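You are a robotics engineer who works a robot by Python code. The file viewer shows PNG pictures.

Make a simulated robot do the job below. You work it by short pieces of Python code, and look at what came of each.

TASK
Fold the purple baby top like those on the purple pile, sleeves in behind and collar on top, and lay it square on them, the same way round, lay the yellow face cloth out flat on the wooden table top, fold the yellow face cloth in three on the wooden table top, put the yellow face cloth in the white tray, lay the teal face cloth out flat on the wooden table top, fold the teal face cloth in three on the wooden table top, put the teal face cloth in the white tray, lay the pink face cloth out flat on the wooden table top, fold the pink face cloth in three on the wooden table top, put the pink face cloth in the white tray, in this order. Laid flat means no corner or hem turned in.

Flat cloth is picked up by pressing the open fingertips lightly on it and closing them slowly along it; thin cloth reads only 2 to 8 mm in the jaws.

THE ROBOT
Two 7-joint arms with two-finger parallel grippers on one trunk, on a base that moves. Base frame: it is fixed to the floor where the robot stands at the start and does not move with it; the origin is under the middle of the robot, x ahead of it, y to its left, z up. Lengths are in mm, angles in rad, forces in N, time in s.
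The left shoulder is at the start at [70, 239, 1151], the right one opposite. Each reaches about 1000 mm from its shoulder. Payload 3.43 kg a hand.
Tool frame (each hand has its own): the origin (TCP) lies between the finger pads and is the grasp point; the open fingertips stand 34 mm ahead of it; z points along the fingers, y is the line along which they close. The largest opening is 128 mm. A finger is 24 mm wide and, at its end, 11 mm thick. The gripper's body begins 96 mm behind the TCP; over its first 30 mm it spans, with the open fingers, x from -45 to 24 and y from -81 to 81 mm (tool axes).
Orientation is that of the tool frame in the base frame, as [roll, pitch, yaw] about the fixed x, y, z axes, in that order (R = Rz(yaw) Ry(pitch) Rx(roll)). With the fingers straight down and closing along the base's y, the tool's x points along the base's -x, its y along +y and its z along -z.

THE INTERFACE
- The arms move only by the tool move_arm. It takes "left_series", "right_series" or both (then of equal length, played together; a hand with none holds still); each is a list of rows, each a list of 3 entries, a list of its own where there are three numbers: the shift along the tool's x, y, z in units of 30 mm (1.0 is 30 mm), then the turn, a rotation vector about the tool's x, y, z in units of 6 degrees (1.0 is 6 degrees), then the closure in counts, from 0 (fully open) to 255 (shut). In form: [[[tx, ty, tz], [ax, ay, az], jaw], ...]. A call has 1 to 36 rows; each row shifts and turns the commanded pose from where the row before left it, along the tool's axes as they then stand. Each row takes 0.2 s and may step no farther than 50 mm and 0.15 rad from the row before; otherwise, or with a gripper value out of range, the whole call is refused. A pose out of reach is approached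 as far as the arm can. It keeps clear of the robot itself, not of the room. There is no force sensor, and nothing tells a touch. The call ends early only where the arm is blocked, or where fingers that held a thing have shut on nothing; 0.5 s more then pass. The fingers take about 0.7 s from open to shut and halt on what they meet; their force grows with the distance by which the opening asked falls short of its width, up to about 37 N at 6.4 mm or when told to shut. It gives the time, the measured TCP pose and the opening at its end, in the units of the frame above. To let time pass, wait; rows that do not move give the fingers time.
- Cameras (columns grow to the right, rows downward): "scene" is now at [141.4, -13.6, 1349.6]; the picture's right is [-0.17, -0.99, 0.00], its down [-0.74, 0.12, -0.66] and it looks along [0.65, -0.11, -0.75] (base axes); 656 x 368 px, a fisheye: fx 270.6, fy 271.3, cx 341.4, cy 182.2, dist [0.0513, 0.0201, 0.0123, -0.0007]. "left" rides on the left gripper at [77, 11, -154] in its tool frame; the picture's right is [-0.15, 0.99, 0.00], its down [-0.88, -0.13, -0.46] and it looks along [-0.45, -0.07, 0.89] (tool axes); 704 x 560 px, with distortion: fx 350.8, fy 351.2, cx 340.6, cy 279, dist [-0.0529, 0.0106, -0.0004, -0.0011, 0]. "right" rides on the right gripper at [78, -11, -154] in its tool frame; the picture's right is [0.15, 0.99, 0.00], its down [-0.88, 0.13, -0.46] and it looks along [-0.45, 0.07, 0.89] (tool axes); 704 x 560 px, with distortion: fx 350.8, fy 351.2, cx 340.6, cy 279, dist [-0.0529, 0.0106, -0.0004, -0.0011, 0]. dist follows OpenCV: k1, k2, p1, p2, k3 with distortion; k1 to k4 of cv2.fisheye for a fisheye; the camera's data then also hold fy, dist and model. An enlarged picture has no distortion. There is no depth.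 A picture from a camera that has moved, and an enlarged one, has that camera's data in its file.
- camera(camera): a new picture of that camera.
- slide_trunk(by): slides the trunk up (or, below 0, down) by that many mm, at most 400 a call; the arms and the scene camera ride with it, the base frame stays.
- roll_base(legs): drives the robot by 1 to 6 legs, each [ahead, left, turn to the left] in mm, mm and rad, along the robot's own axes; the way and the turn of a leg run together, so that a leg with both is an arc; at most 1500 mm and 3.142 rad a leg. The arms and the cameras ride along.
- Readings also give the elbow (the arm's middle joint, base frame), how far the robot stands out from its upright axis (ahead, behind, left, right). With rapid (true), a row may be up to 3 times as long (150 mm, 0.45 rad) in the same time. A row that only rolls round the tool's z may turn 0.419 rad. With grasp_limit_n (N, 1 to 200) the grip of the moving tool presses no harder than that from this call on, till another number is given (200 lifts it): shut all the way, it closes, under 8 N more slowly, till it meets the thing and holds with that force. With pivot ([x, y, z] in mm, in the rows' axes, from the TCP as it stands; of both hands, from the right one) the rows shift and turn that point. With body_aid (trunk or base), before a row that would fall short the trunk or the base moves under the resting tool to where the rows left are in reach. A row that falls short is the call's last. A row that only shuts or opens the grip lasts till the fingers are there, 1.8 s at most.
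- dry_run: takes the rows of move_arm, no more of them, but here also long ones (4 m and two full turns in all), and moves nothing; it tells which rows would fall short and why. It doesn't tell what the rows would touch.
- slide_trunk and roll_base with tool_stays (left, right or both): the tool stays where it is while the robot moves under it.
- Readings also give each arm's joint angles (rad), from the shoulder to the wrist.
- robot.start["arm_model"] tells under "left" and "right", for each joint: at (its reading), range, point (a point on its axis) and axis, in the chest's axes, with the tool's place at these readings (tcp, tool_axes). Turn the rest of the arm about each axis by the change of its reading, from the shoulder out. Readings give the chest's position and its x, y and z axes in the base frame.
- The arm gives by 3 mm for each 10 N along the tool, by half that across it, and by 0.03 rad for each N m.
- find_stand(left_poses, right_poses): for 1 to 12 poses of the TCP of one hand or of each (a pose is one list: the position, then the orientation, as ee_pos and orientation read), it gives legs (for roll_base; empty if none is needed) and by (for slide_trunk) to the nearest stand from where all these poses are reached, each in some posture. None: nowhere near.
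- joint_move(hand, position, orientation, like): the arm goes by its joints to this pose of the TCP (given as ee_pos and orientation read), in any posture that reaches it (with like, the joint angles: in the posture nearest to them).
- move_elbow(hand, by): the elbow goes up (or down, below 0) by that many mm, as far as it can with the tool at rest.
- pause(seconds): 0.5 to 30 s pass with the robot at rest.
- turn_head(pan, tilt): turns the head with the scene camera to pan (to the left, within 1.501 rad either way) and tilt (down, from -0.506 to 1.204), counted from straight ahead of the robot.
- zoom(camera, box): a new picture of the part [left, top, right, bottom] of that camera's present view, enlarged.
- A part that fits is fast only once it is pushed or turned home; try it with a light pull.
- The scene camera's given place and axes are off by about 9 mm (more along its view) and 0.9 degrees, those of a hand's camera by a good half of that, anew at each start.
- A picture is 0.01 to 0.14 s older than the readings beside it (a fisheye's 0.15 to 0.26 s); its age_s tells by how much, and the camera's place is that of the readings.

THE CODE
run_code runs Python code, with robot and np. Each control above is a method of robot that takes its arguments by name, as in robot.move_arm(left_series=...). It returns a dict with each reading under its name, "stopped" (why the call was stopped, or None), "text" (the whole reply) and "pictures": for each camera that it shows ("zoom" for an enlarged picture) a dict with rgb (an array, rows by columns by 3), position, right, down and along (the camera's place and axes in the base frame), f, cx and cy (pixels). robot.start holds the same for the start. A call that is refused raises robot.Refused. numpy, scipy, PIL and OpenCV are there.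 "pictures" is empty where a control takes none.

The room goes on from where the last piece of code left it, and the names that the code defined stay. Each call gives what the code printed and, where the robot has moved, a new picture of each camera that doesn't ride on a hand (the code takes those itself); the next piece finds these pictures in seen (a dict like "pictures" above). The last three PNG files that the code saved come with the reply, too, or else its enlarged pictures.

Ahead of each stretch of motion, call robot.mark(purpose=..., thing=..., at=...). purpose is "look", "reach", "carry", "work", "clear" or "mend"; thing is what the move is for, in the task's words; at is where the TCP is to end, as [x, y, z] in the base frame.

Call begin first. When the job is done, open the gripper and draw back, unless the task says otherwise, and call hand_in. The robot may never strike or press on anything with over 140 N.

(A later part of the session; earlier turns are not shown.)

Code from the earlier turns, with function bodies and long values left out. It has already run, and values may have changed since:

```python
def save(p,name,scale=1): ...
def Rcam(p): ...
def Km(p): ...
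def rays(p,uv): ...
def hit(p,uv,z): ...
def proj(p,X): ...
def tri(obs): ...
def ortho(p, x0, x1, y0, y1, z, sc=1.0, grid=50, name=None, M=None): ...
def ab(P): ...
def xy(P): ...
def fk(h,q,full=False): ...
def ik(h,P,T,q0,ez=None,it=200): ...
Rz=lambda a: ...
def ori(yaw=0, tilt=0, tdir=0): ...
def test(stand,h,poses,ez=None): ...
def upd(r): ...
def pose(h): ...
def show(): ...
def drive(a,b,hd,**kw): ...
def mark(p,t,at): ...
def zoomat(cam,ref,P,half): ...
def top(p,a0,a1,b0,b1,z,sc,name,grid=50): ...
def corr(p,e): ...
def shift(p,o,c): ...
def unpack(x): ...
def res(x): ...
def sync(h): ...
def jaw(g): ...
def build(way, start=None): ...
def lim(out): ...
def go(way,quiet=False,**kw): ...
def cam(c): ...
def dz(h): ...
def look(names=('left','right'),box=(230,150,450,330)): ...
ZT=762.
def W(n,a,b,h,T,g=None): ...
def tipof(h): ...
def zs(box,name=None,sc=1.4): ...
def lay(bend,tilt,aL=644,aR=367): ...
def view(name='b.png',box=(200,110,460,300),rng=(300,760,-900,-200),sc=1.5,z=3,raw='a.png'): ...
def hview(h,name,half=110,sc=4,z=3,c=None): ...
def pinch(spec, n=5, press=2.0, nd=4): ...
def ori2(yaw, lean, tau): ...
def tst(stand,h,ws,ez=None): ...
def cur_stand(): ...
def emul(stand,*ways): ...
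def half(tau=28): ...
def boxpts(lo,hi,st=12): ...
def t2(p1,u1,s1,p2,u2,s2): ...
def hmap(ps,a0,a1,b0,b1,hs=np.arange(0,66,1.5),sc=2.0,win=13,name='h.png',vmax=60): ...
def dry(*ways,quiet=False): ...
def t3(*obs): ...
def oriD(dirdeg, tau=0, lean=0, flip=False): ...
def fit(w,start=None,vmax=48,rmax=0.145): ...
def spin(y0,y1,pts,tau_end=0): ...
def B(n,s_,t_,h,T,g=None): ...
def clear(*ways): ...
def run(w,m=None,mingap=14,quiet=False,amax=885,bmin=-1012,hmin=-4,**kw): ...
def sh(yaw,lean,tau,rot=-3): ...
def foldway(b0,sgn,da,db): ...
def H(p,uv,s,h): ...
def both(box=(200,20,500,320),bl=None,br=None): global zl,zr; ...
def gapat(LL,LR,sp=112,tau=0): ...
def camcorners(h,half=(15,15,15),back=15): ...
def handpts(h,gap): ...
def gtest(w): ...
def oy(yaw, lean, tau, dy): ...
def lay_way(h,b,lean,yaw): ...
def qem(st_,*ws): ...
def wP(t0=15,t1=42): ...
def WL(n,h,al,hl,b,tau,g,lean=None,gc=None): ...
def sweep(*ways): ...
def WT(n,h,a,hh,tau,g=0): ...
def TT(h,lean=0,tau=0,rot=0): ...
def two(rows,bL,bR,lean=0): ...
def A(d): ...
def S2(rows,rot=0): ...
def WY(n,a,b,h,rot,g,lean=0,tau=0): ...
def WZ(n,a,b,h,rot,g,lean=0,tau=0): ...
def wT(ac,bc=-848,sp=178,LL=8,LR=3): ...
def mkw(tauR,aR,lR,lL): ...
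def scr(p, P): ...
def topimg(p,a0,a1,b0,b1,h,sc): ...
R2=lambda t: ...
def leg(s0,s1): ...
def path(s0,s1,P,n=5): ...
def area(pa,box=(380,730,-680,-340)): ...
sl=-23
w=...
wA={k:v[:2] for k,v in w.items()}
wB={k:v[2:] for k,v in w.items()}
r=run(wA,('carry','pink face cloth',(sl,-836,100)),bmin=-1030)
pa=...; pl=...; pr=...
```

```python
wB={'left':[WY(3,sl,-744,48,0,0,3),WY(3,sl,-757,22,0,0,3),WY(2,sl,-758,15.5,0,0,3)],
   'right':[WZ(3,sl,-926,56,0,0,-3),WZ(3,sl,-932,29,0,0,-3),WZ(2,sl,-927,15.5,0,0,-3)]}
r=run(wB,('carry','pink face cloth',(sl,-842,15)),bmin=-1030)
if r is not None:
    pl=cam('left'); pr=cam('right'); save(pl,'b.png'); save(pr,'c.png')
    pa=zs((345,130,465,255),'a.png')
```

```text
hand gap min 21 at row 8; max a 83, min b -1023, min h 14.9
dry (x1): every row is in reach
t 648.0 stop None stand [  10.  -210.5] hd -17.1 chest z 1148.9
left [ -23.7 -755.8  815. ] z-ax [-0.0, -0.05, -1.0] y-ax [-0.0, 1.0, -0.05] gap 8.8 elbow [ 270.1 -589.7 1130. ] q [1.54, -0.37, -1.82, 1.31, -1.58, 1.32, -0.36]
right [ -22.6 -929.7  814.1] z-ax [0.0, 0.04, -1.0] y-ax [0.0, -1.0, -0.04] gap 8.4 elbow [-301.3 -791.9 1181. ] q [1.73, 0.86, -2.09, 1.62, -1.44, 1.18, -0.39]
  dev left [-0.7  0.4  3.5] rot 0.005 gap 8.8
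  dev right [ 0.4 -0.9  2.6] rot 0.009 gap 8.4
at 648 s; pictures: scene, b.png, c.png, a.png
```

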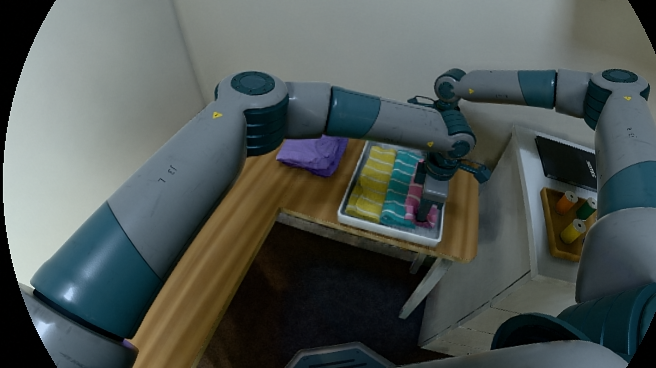

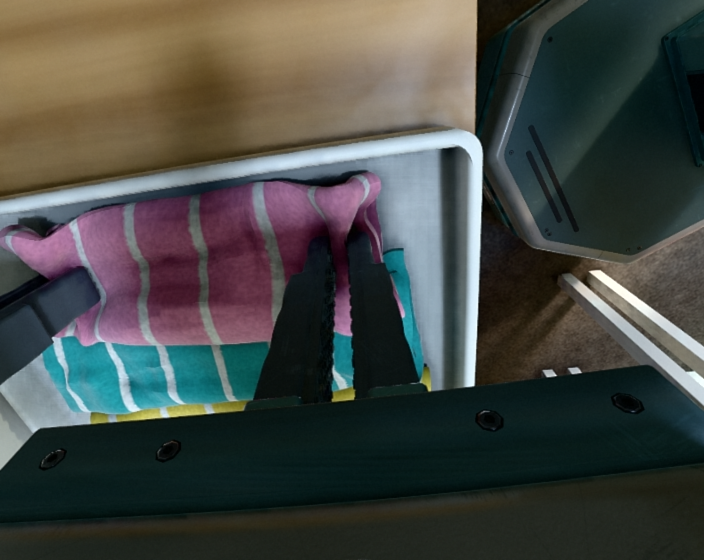

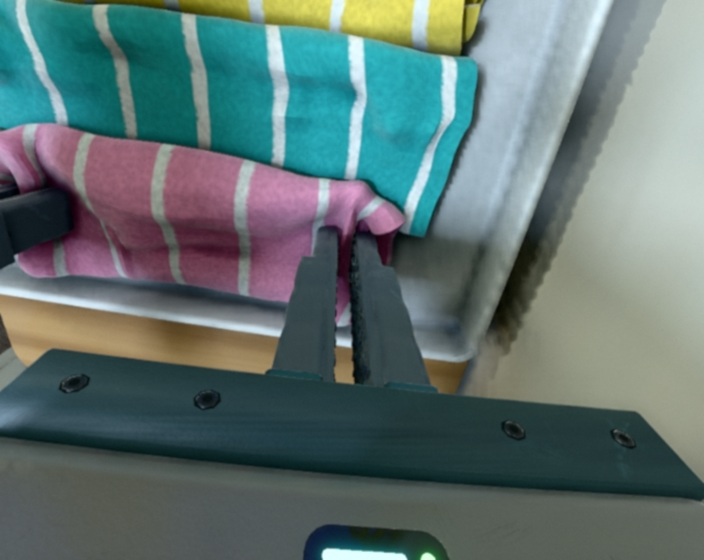

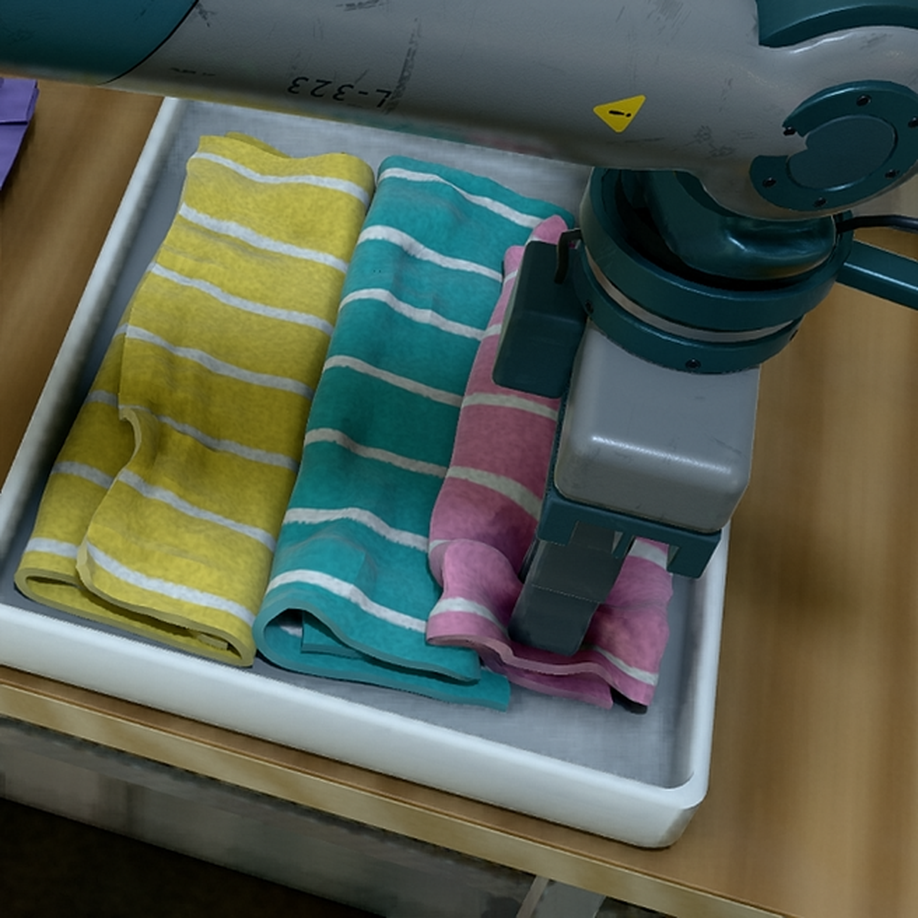

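```python
w={'left':[WY(6,sl-1,-741,16.8,0,48,2),WY(1,sl-1,-741,16.8,0,48,2),WY(2,sl-1,-741,48,0,48,2),WY(4,sl+15,-725,125,0,48,2)],
   'right':[WZ(6,sl-1,-943,16.5,0,48,-1),WZ(1,sl-1,-943,16.5,0,48,-1),WZ(2,sl-1,-942,48,0,48,-1),WZ(4,sl+15,-925,125,0,48,-1)]}
r=run(w,('clear','pink face cloth',(sl+15,-825,125)),bmin=-1030)
if r is not None:
    robot.pause(seconds=0.5)
    pl=cam('left'); pr=cam('right'); save(pl,'b.png'); save(pr,'c.png')
    pa=zs((335,130,460,255),'a.png')
```

```text
hand gap min 21 at row 0; max a 98, min b -1027, min h 14.9
dry (x1): every row is in reach
t 651.0 stop None stand [  10.  -210.5] hd -17.1 chest z 1147.6
left [  -8.1 -724.   920.7] z-ax [0.0, -0.04, -1.0] y-ax [-0.0, 1.0, -0.04] gap 48.4 elbow [ 303.3 -584.8 1199. ] q [1.7, -0.29, -1.67, 1.5, -1.47, 1.43, -0.28]
right [  -7.9 -925.7  920.8] z-ax [-0.0, 0.02, -1.0] y-ax [-0.0, -1.0, -0.02] gap 48.2 elbow [-306.2 -782.8 1233. ] q [1.9, 0.86, -2.05, 1.68, -1.36, 1.34, -0.35]
  dev left [-0.1 -0.2 -0.3] rot 0.003 gap 48.4
  dev right [ 0.1 -0.2 -0.2] rot 0.003 gap 48.2
at 652 s; pictures: scene, b.png, c.png, a.png
```

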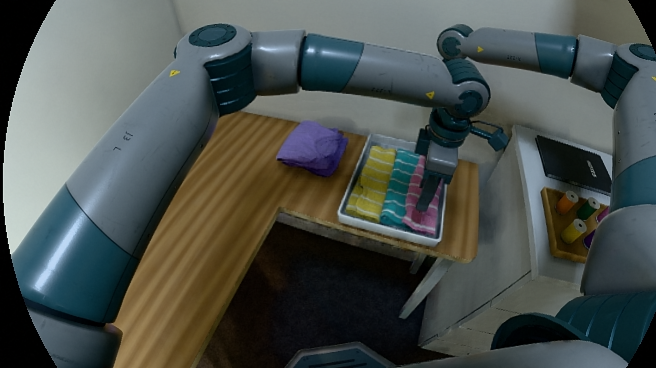

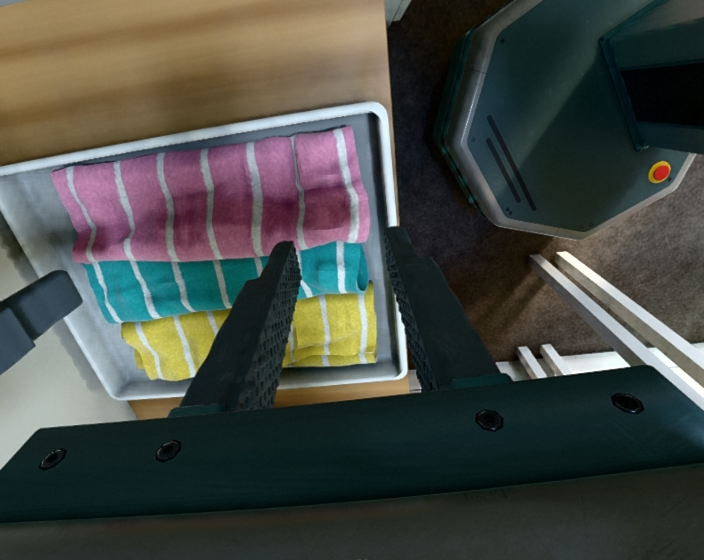

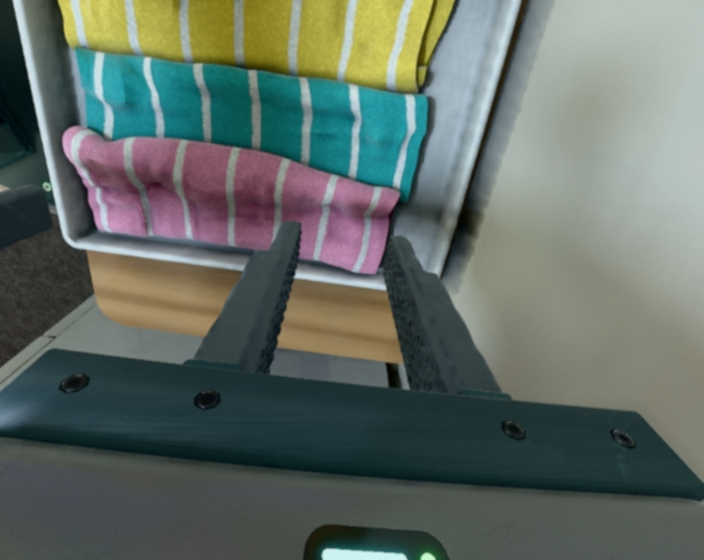

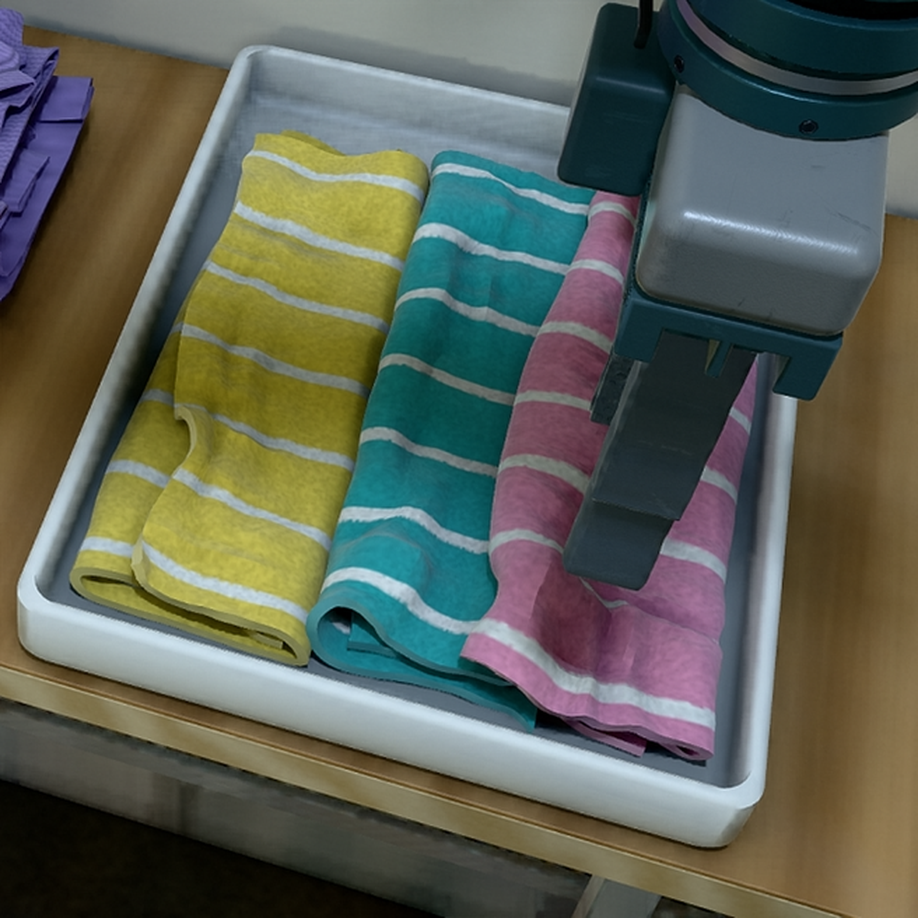

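```python
top(pl,-110,200,-1030,-670,ZT+22,2.4,'b.png',20)
top(pr,-110,200,-1030,-670,ZT+22,2.4,'c.png',20)
for l,r_ in [((217,258),(236,149)),((175,260),(287,161)),((259,256),(184,142)),((130,260),(335,176)),((354,240),(82,131)),((205,151),(232,244)),((251,144),(190,238)),((340,129),(105,230))]:
    print(t3((pl,l,1),(pr,r_,1)))
p1=zs((392,200,445,245),'a.png')
```

```text
(array([  21.3, -839. ,   38.4]), [1.8, 1.8])
(array([  18. , -877.6,   37.5]), [1.3, 1.3])
(array([  22.2, -800.9,   42.6]), [1.2, 1.2])
(array([  12. , -916. ,   40.3]), [2.1, 2.1])
(array([  19.9, -720.4,   38.4]), [0.8, 0.8])
(array([ -64.6, -830.1,   19.2]), [0.8, 0.8])
(array([ -64.3, -791.6,   19.4]), [0.7, 0.7])
(array([ -64.7, -719.3,   28.1]), [1.6, 1.6])
at 652 s; pictures: b.png, c.png, a.png
```

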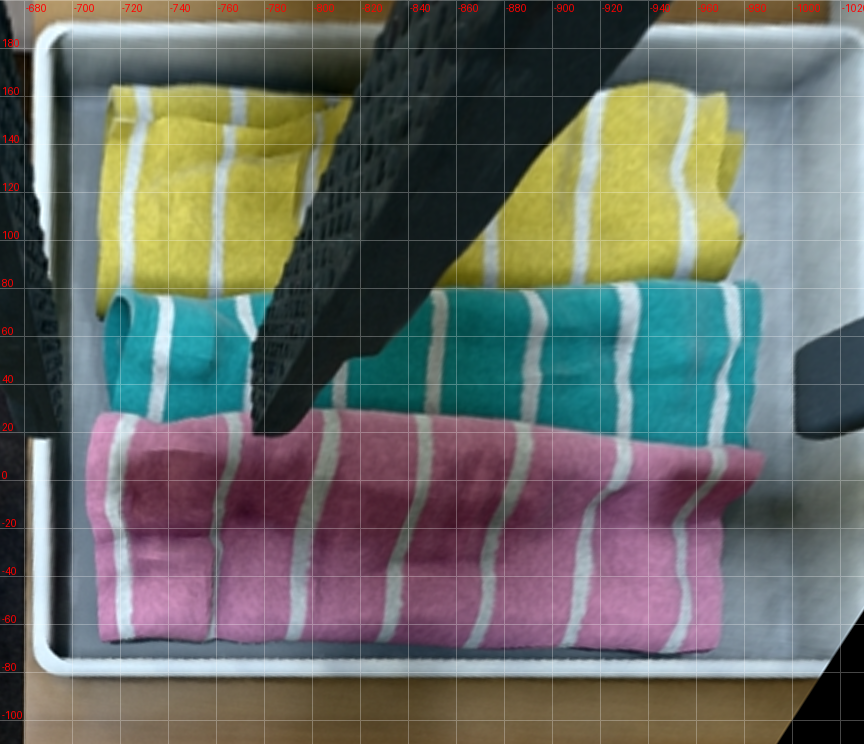

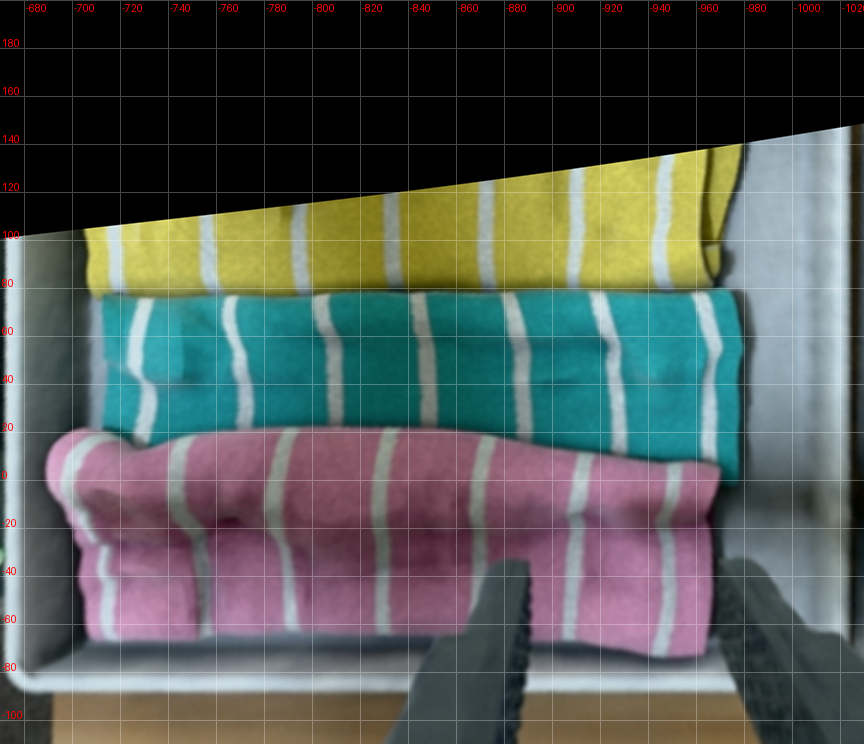

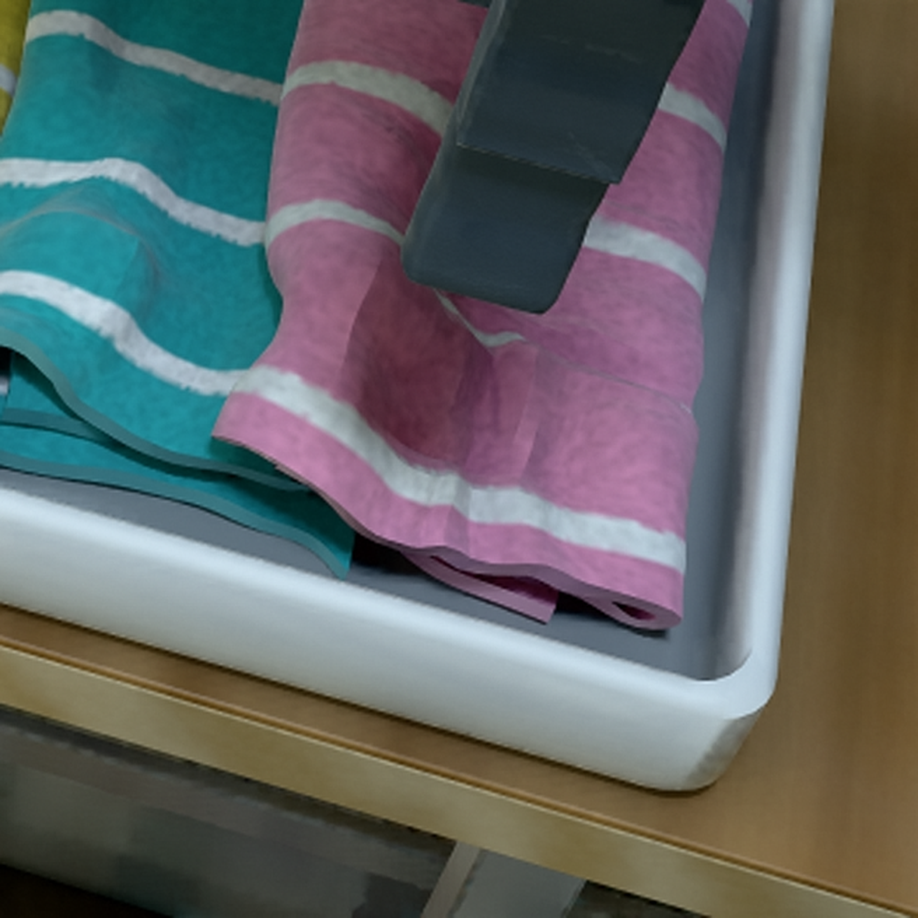

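```python
w={'left':[WY(10,235,-455,210,-35,120,3)],'right':[WZ(10,20,-690,210,-35,120,-3)]}
r=run(w,('clear','pink face cloth',(128,-572,210)),bmin=-1030)
if r is not None:
    pa=zs((265,100,465,260),'a.png')
    pb=zs((268,108,358,190),'b.png')
    pc=zs((480,100,640,290),'c.png')
```

```text
hand gap min 45 at row 0; max a 324, min b -1009, min h 123.8
dry (x1): left hand would fall short: row 10, 11 (row 10: joint 4 at its end (1 is at the shoulder); short by 6.0 mm and 0.017 rad; the last pose is in reach with the trunk moved by -50.0 mm; with body_aid the robot looks for a place from which the rows are in reach)
NOT RUN
at 652 s; pictures: scene
```

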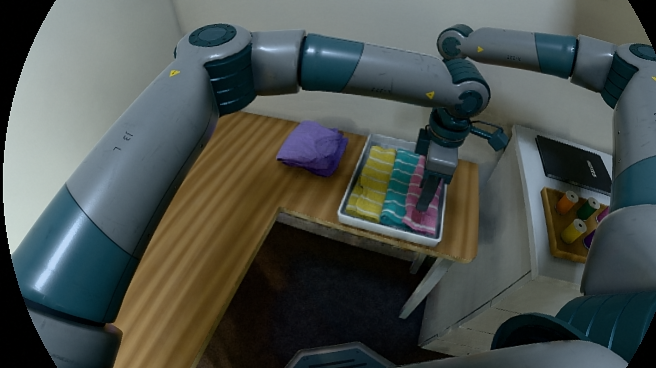

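```python
w={'left':[WY(11,330,-500,210,-35,120,3)],'right':[WZ(11,-10,-740,220,-35,120,-3)]}
r=run(w,('clear','pink face cloth',(160,-620,215)),bmin=-1030)
if r is not None:
    pa=zs((265,100,465,260),'a.png')
    pb=zs((268,108,358,190),'b.png')
    pc=zs((480,100,640,290),'c.png')
```

```text
hand gap min 45 at row 0; max a 419, min b -1009, min h 123.8
dry (x1): every row is in reach
t 654.6 stop None stand [  10.  -210.5] hd -17.1 chest z 1148.0
left [ 331.6 -498.3 1005.8] z-ax [-0.03, -0.05, -1.0] y-ax [0.57, 0.82, -0.06] gap 119.5 elbow [ 638.5 -328.8 1237. ] q [1.83, 0.74, -1.54, 2.41, -1.33, 1.51, -0.99]
right [ -10.4 -741.7 1015.6] z-ax [0.03, 0.05, -1.0] y-ax [-0.57, -0.82, -0.05] gap 119.7 elbow [-354.3 -744.6 1294. ] q [2.18, 0.94, -2.02, 2.22, -1.22, 1.39, 0.68]
  dev left [ 0.5  0.2 -0.2] rot 0.005 gap 119.5
  dev right [ 0.6 -0.2 -0.4] rot 0.004 gap 119.7
at 655 s; pictures: scene, a.png, b.png, c.png
```

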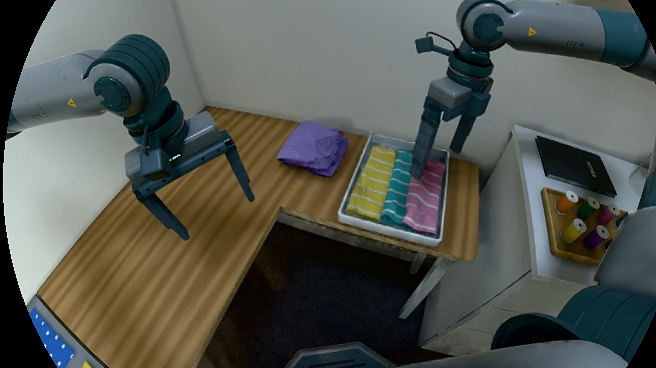

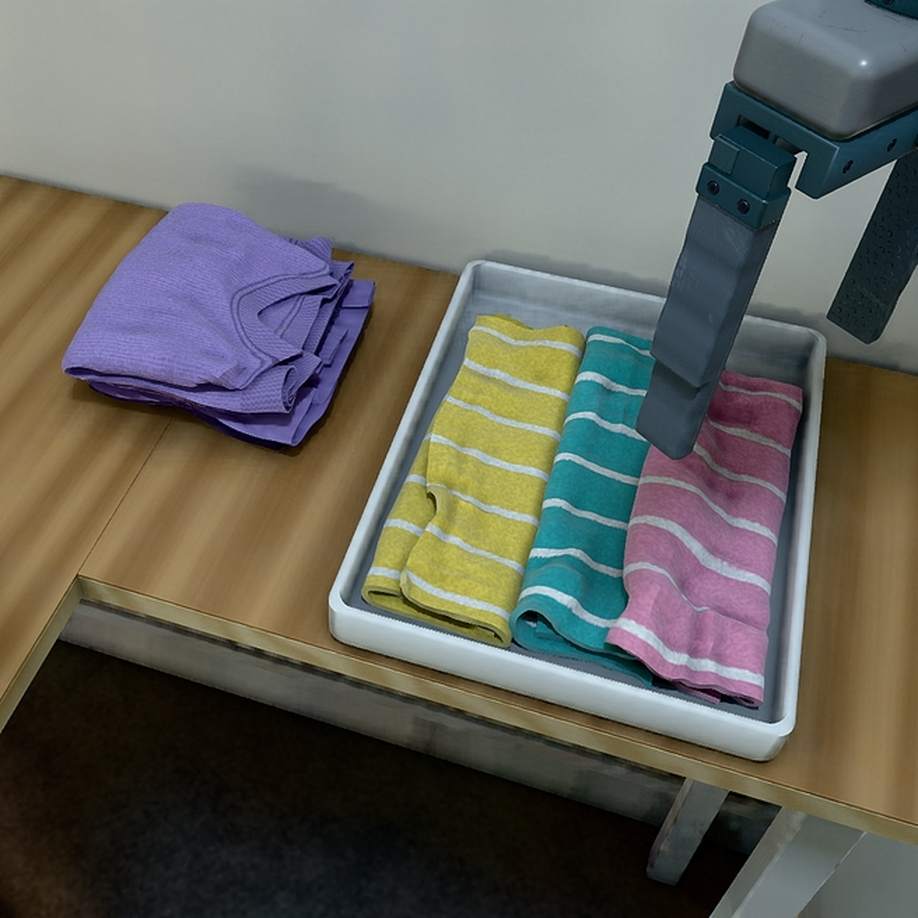

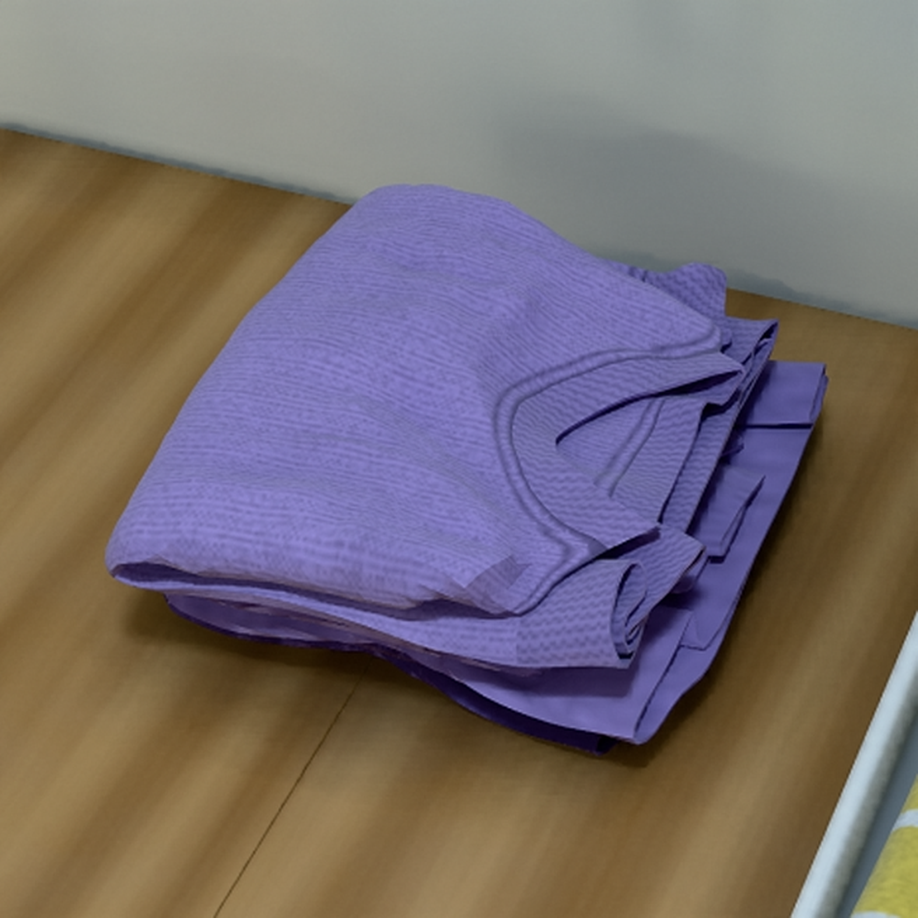

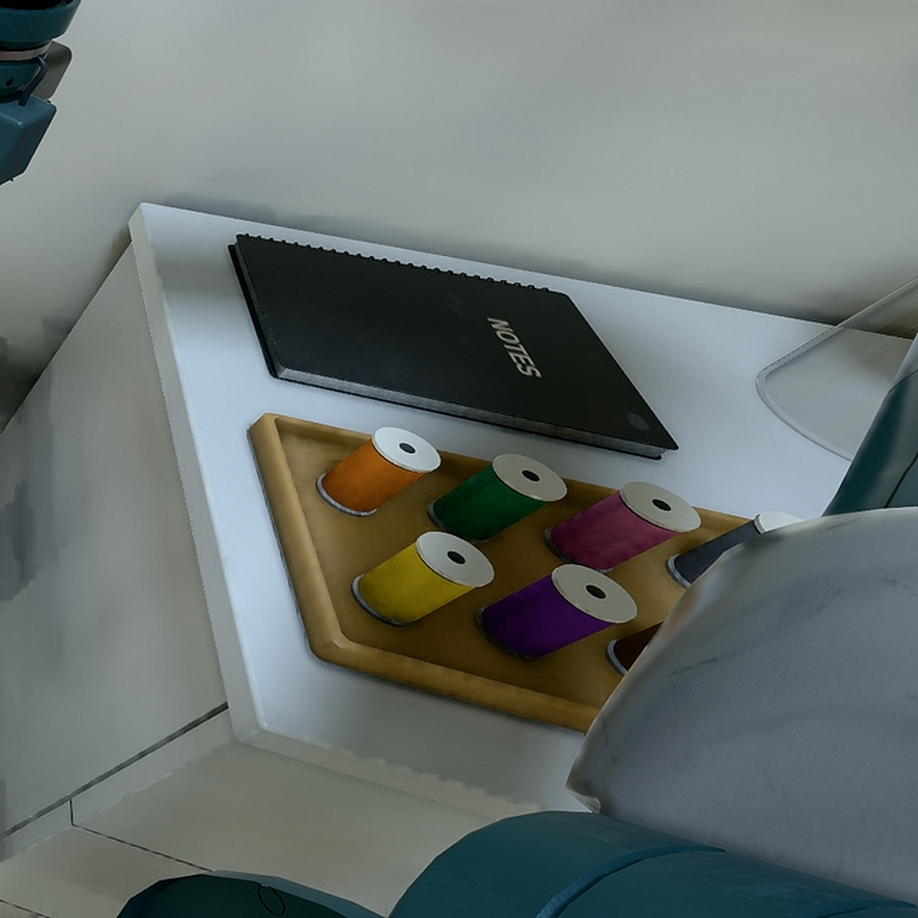

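Request:
hand_in()

```text
Handed in.
```

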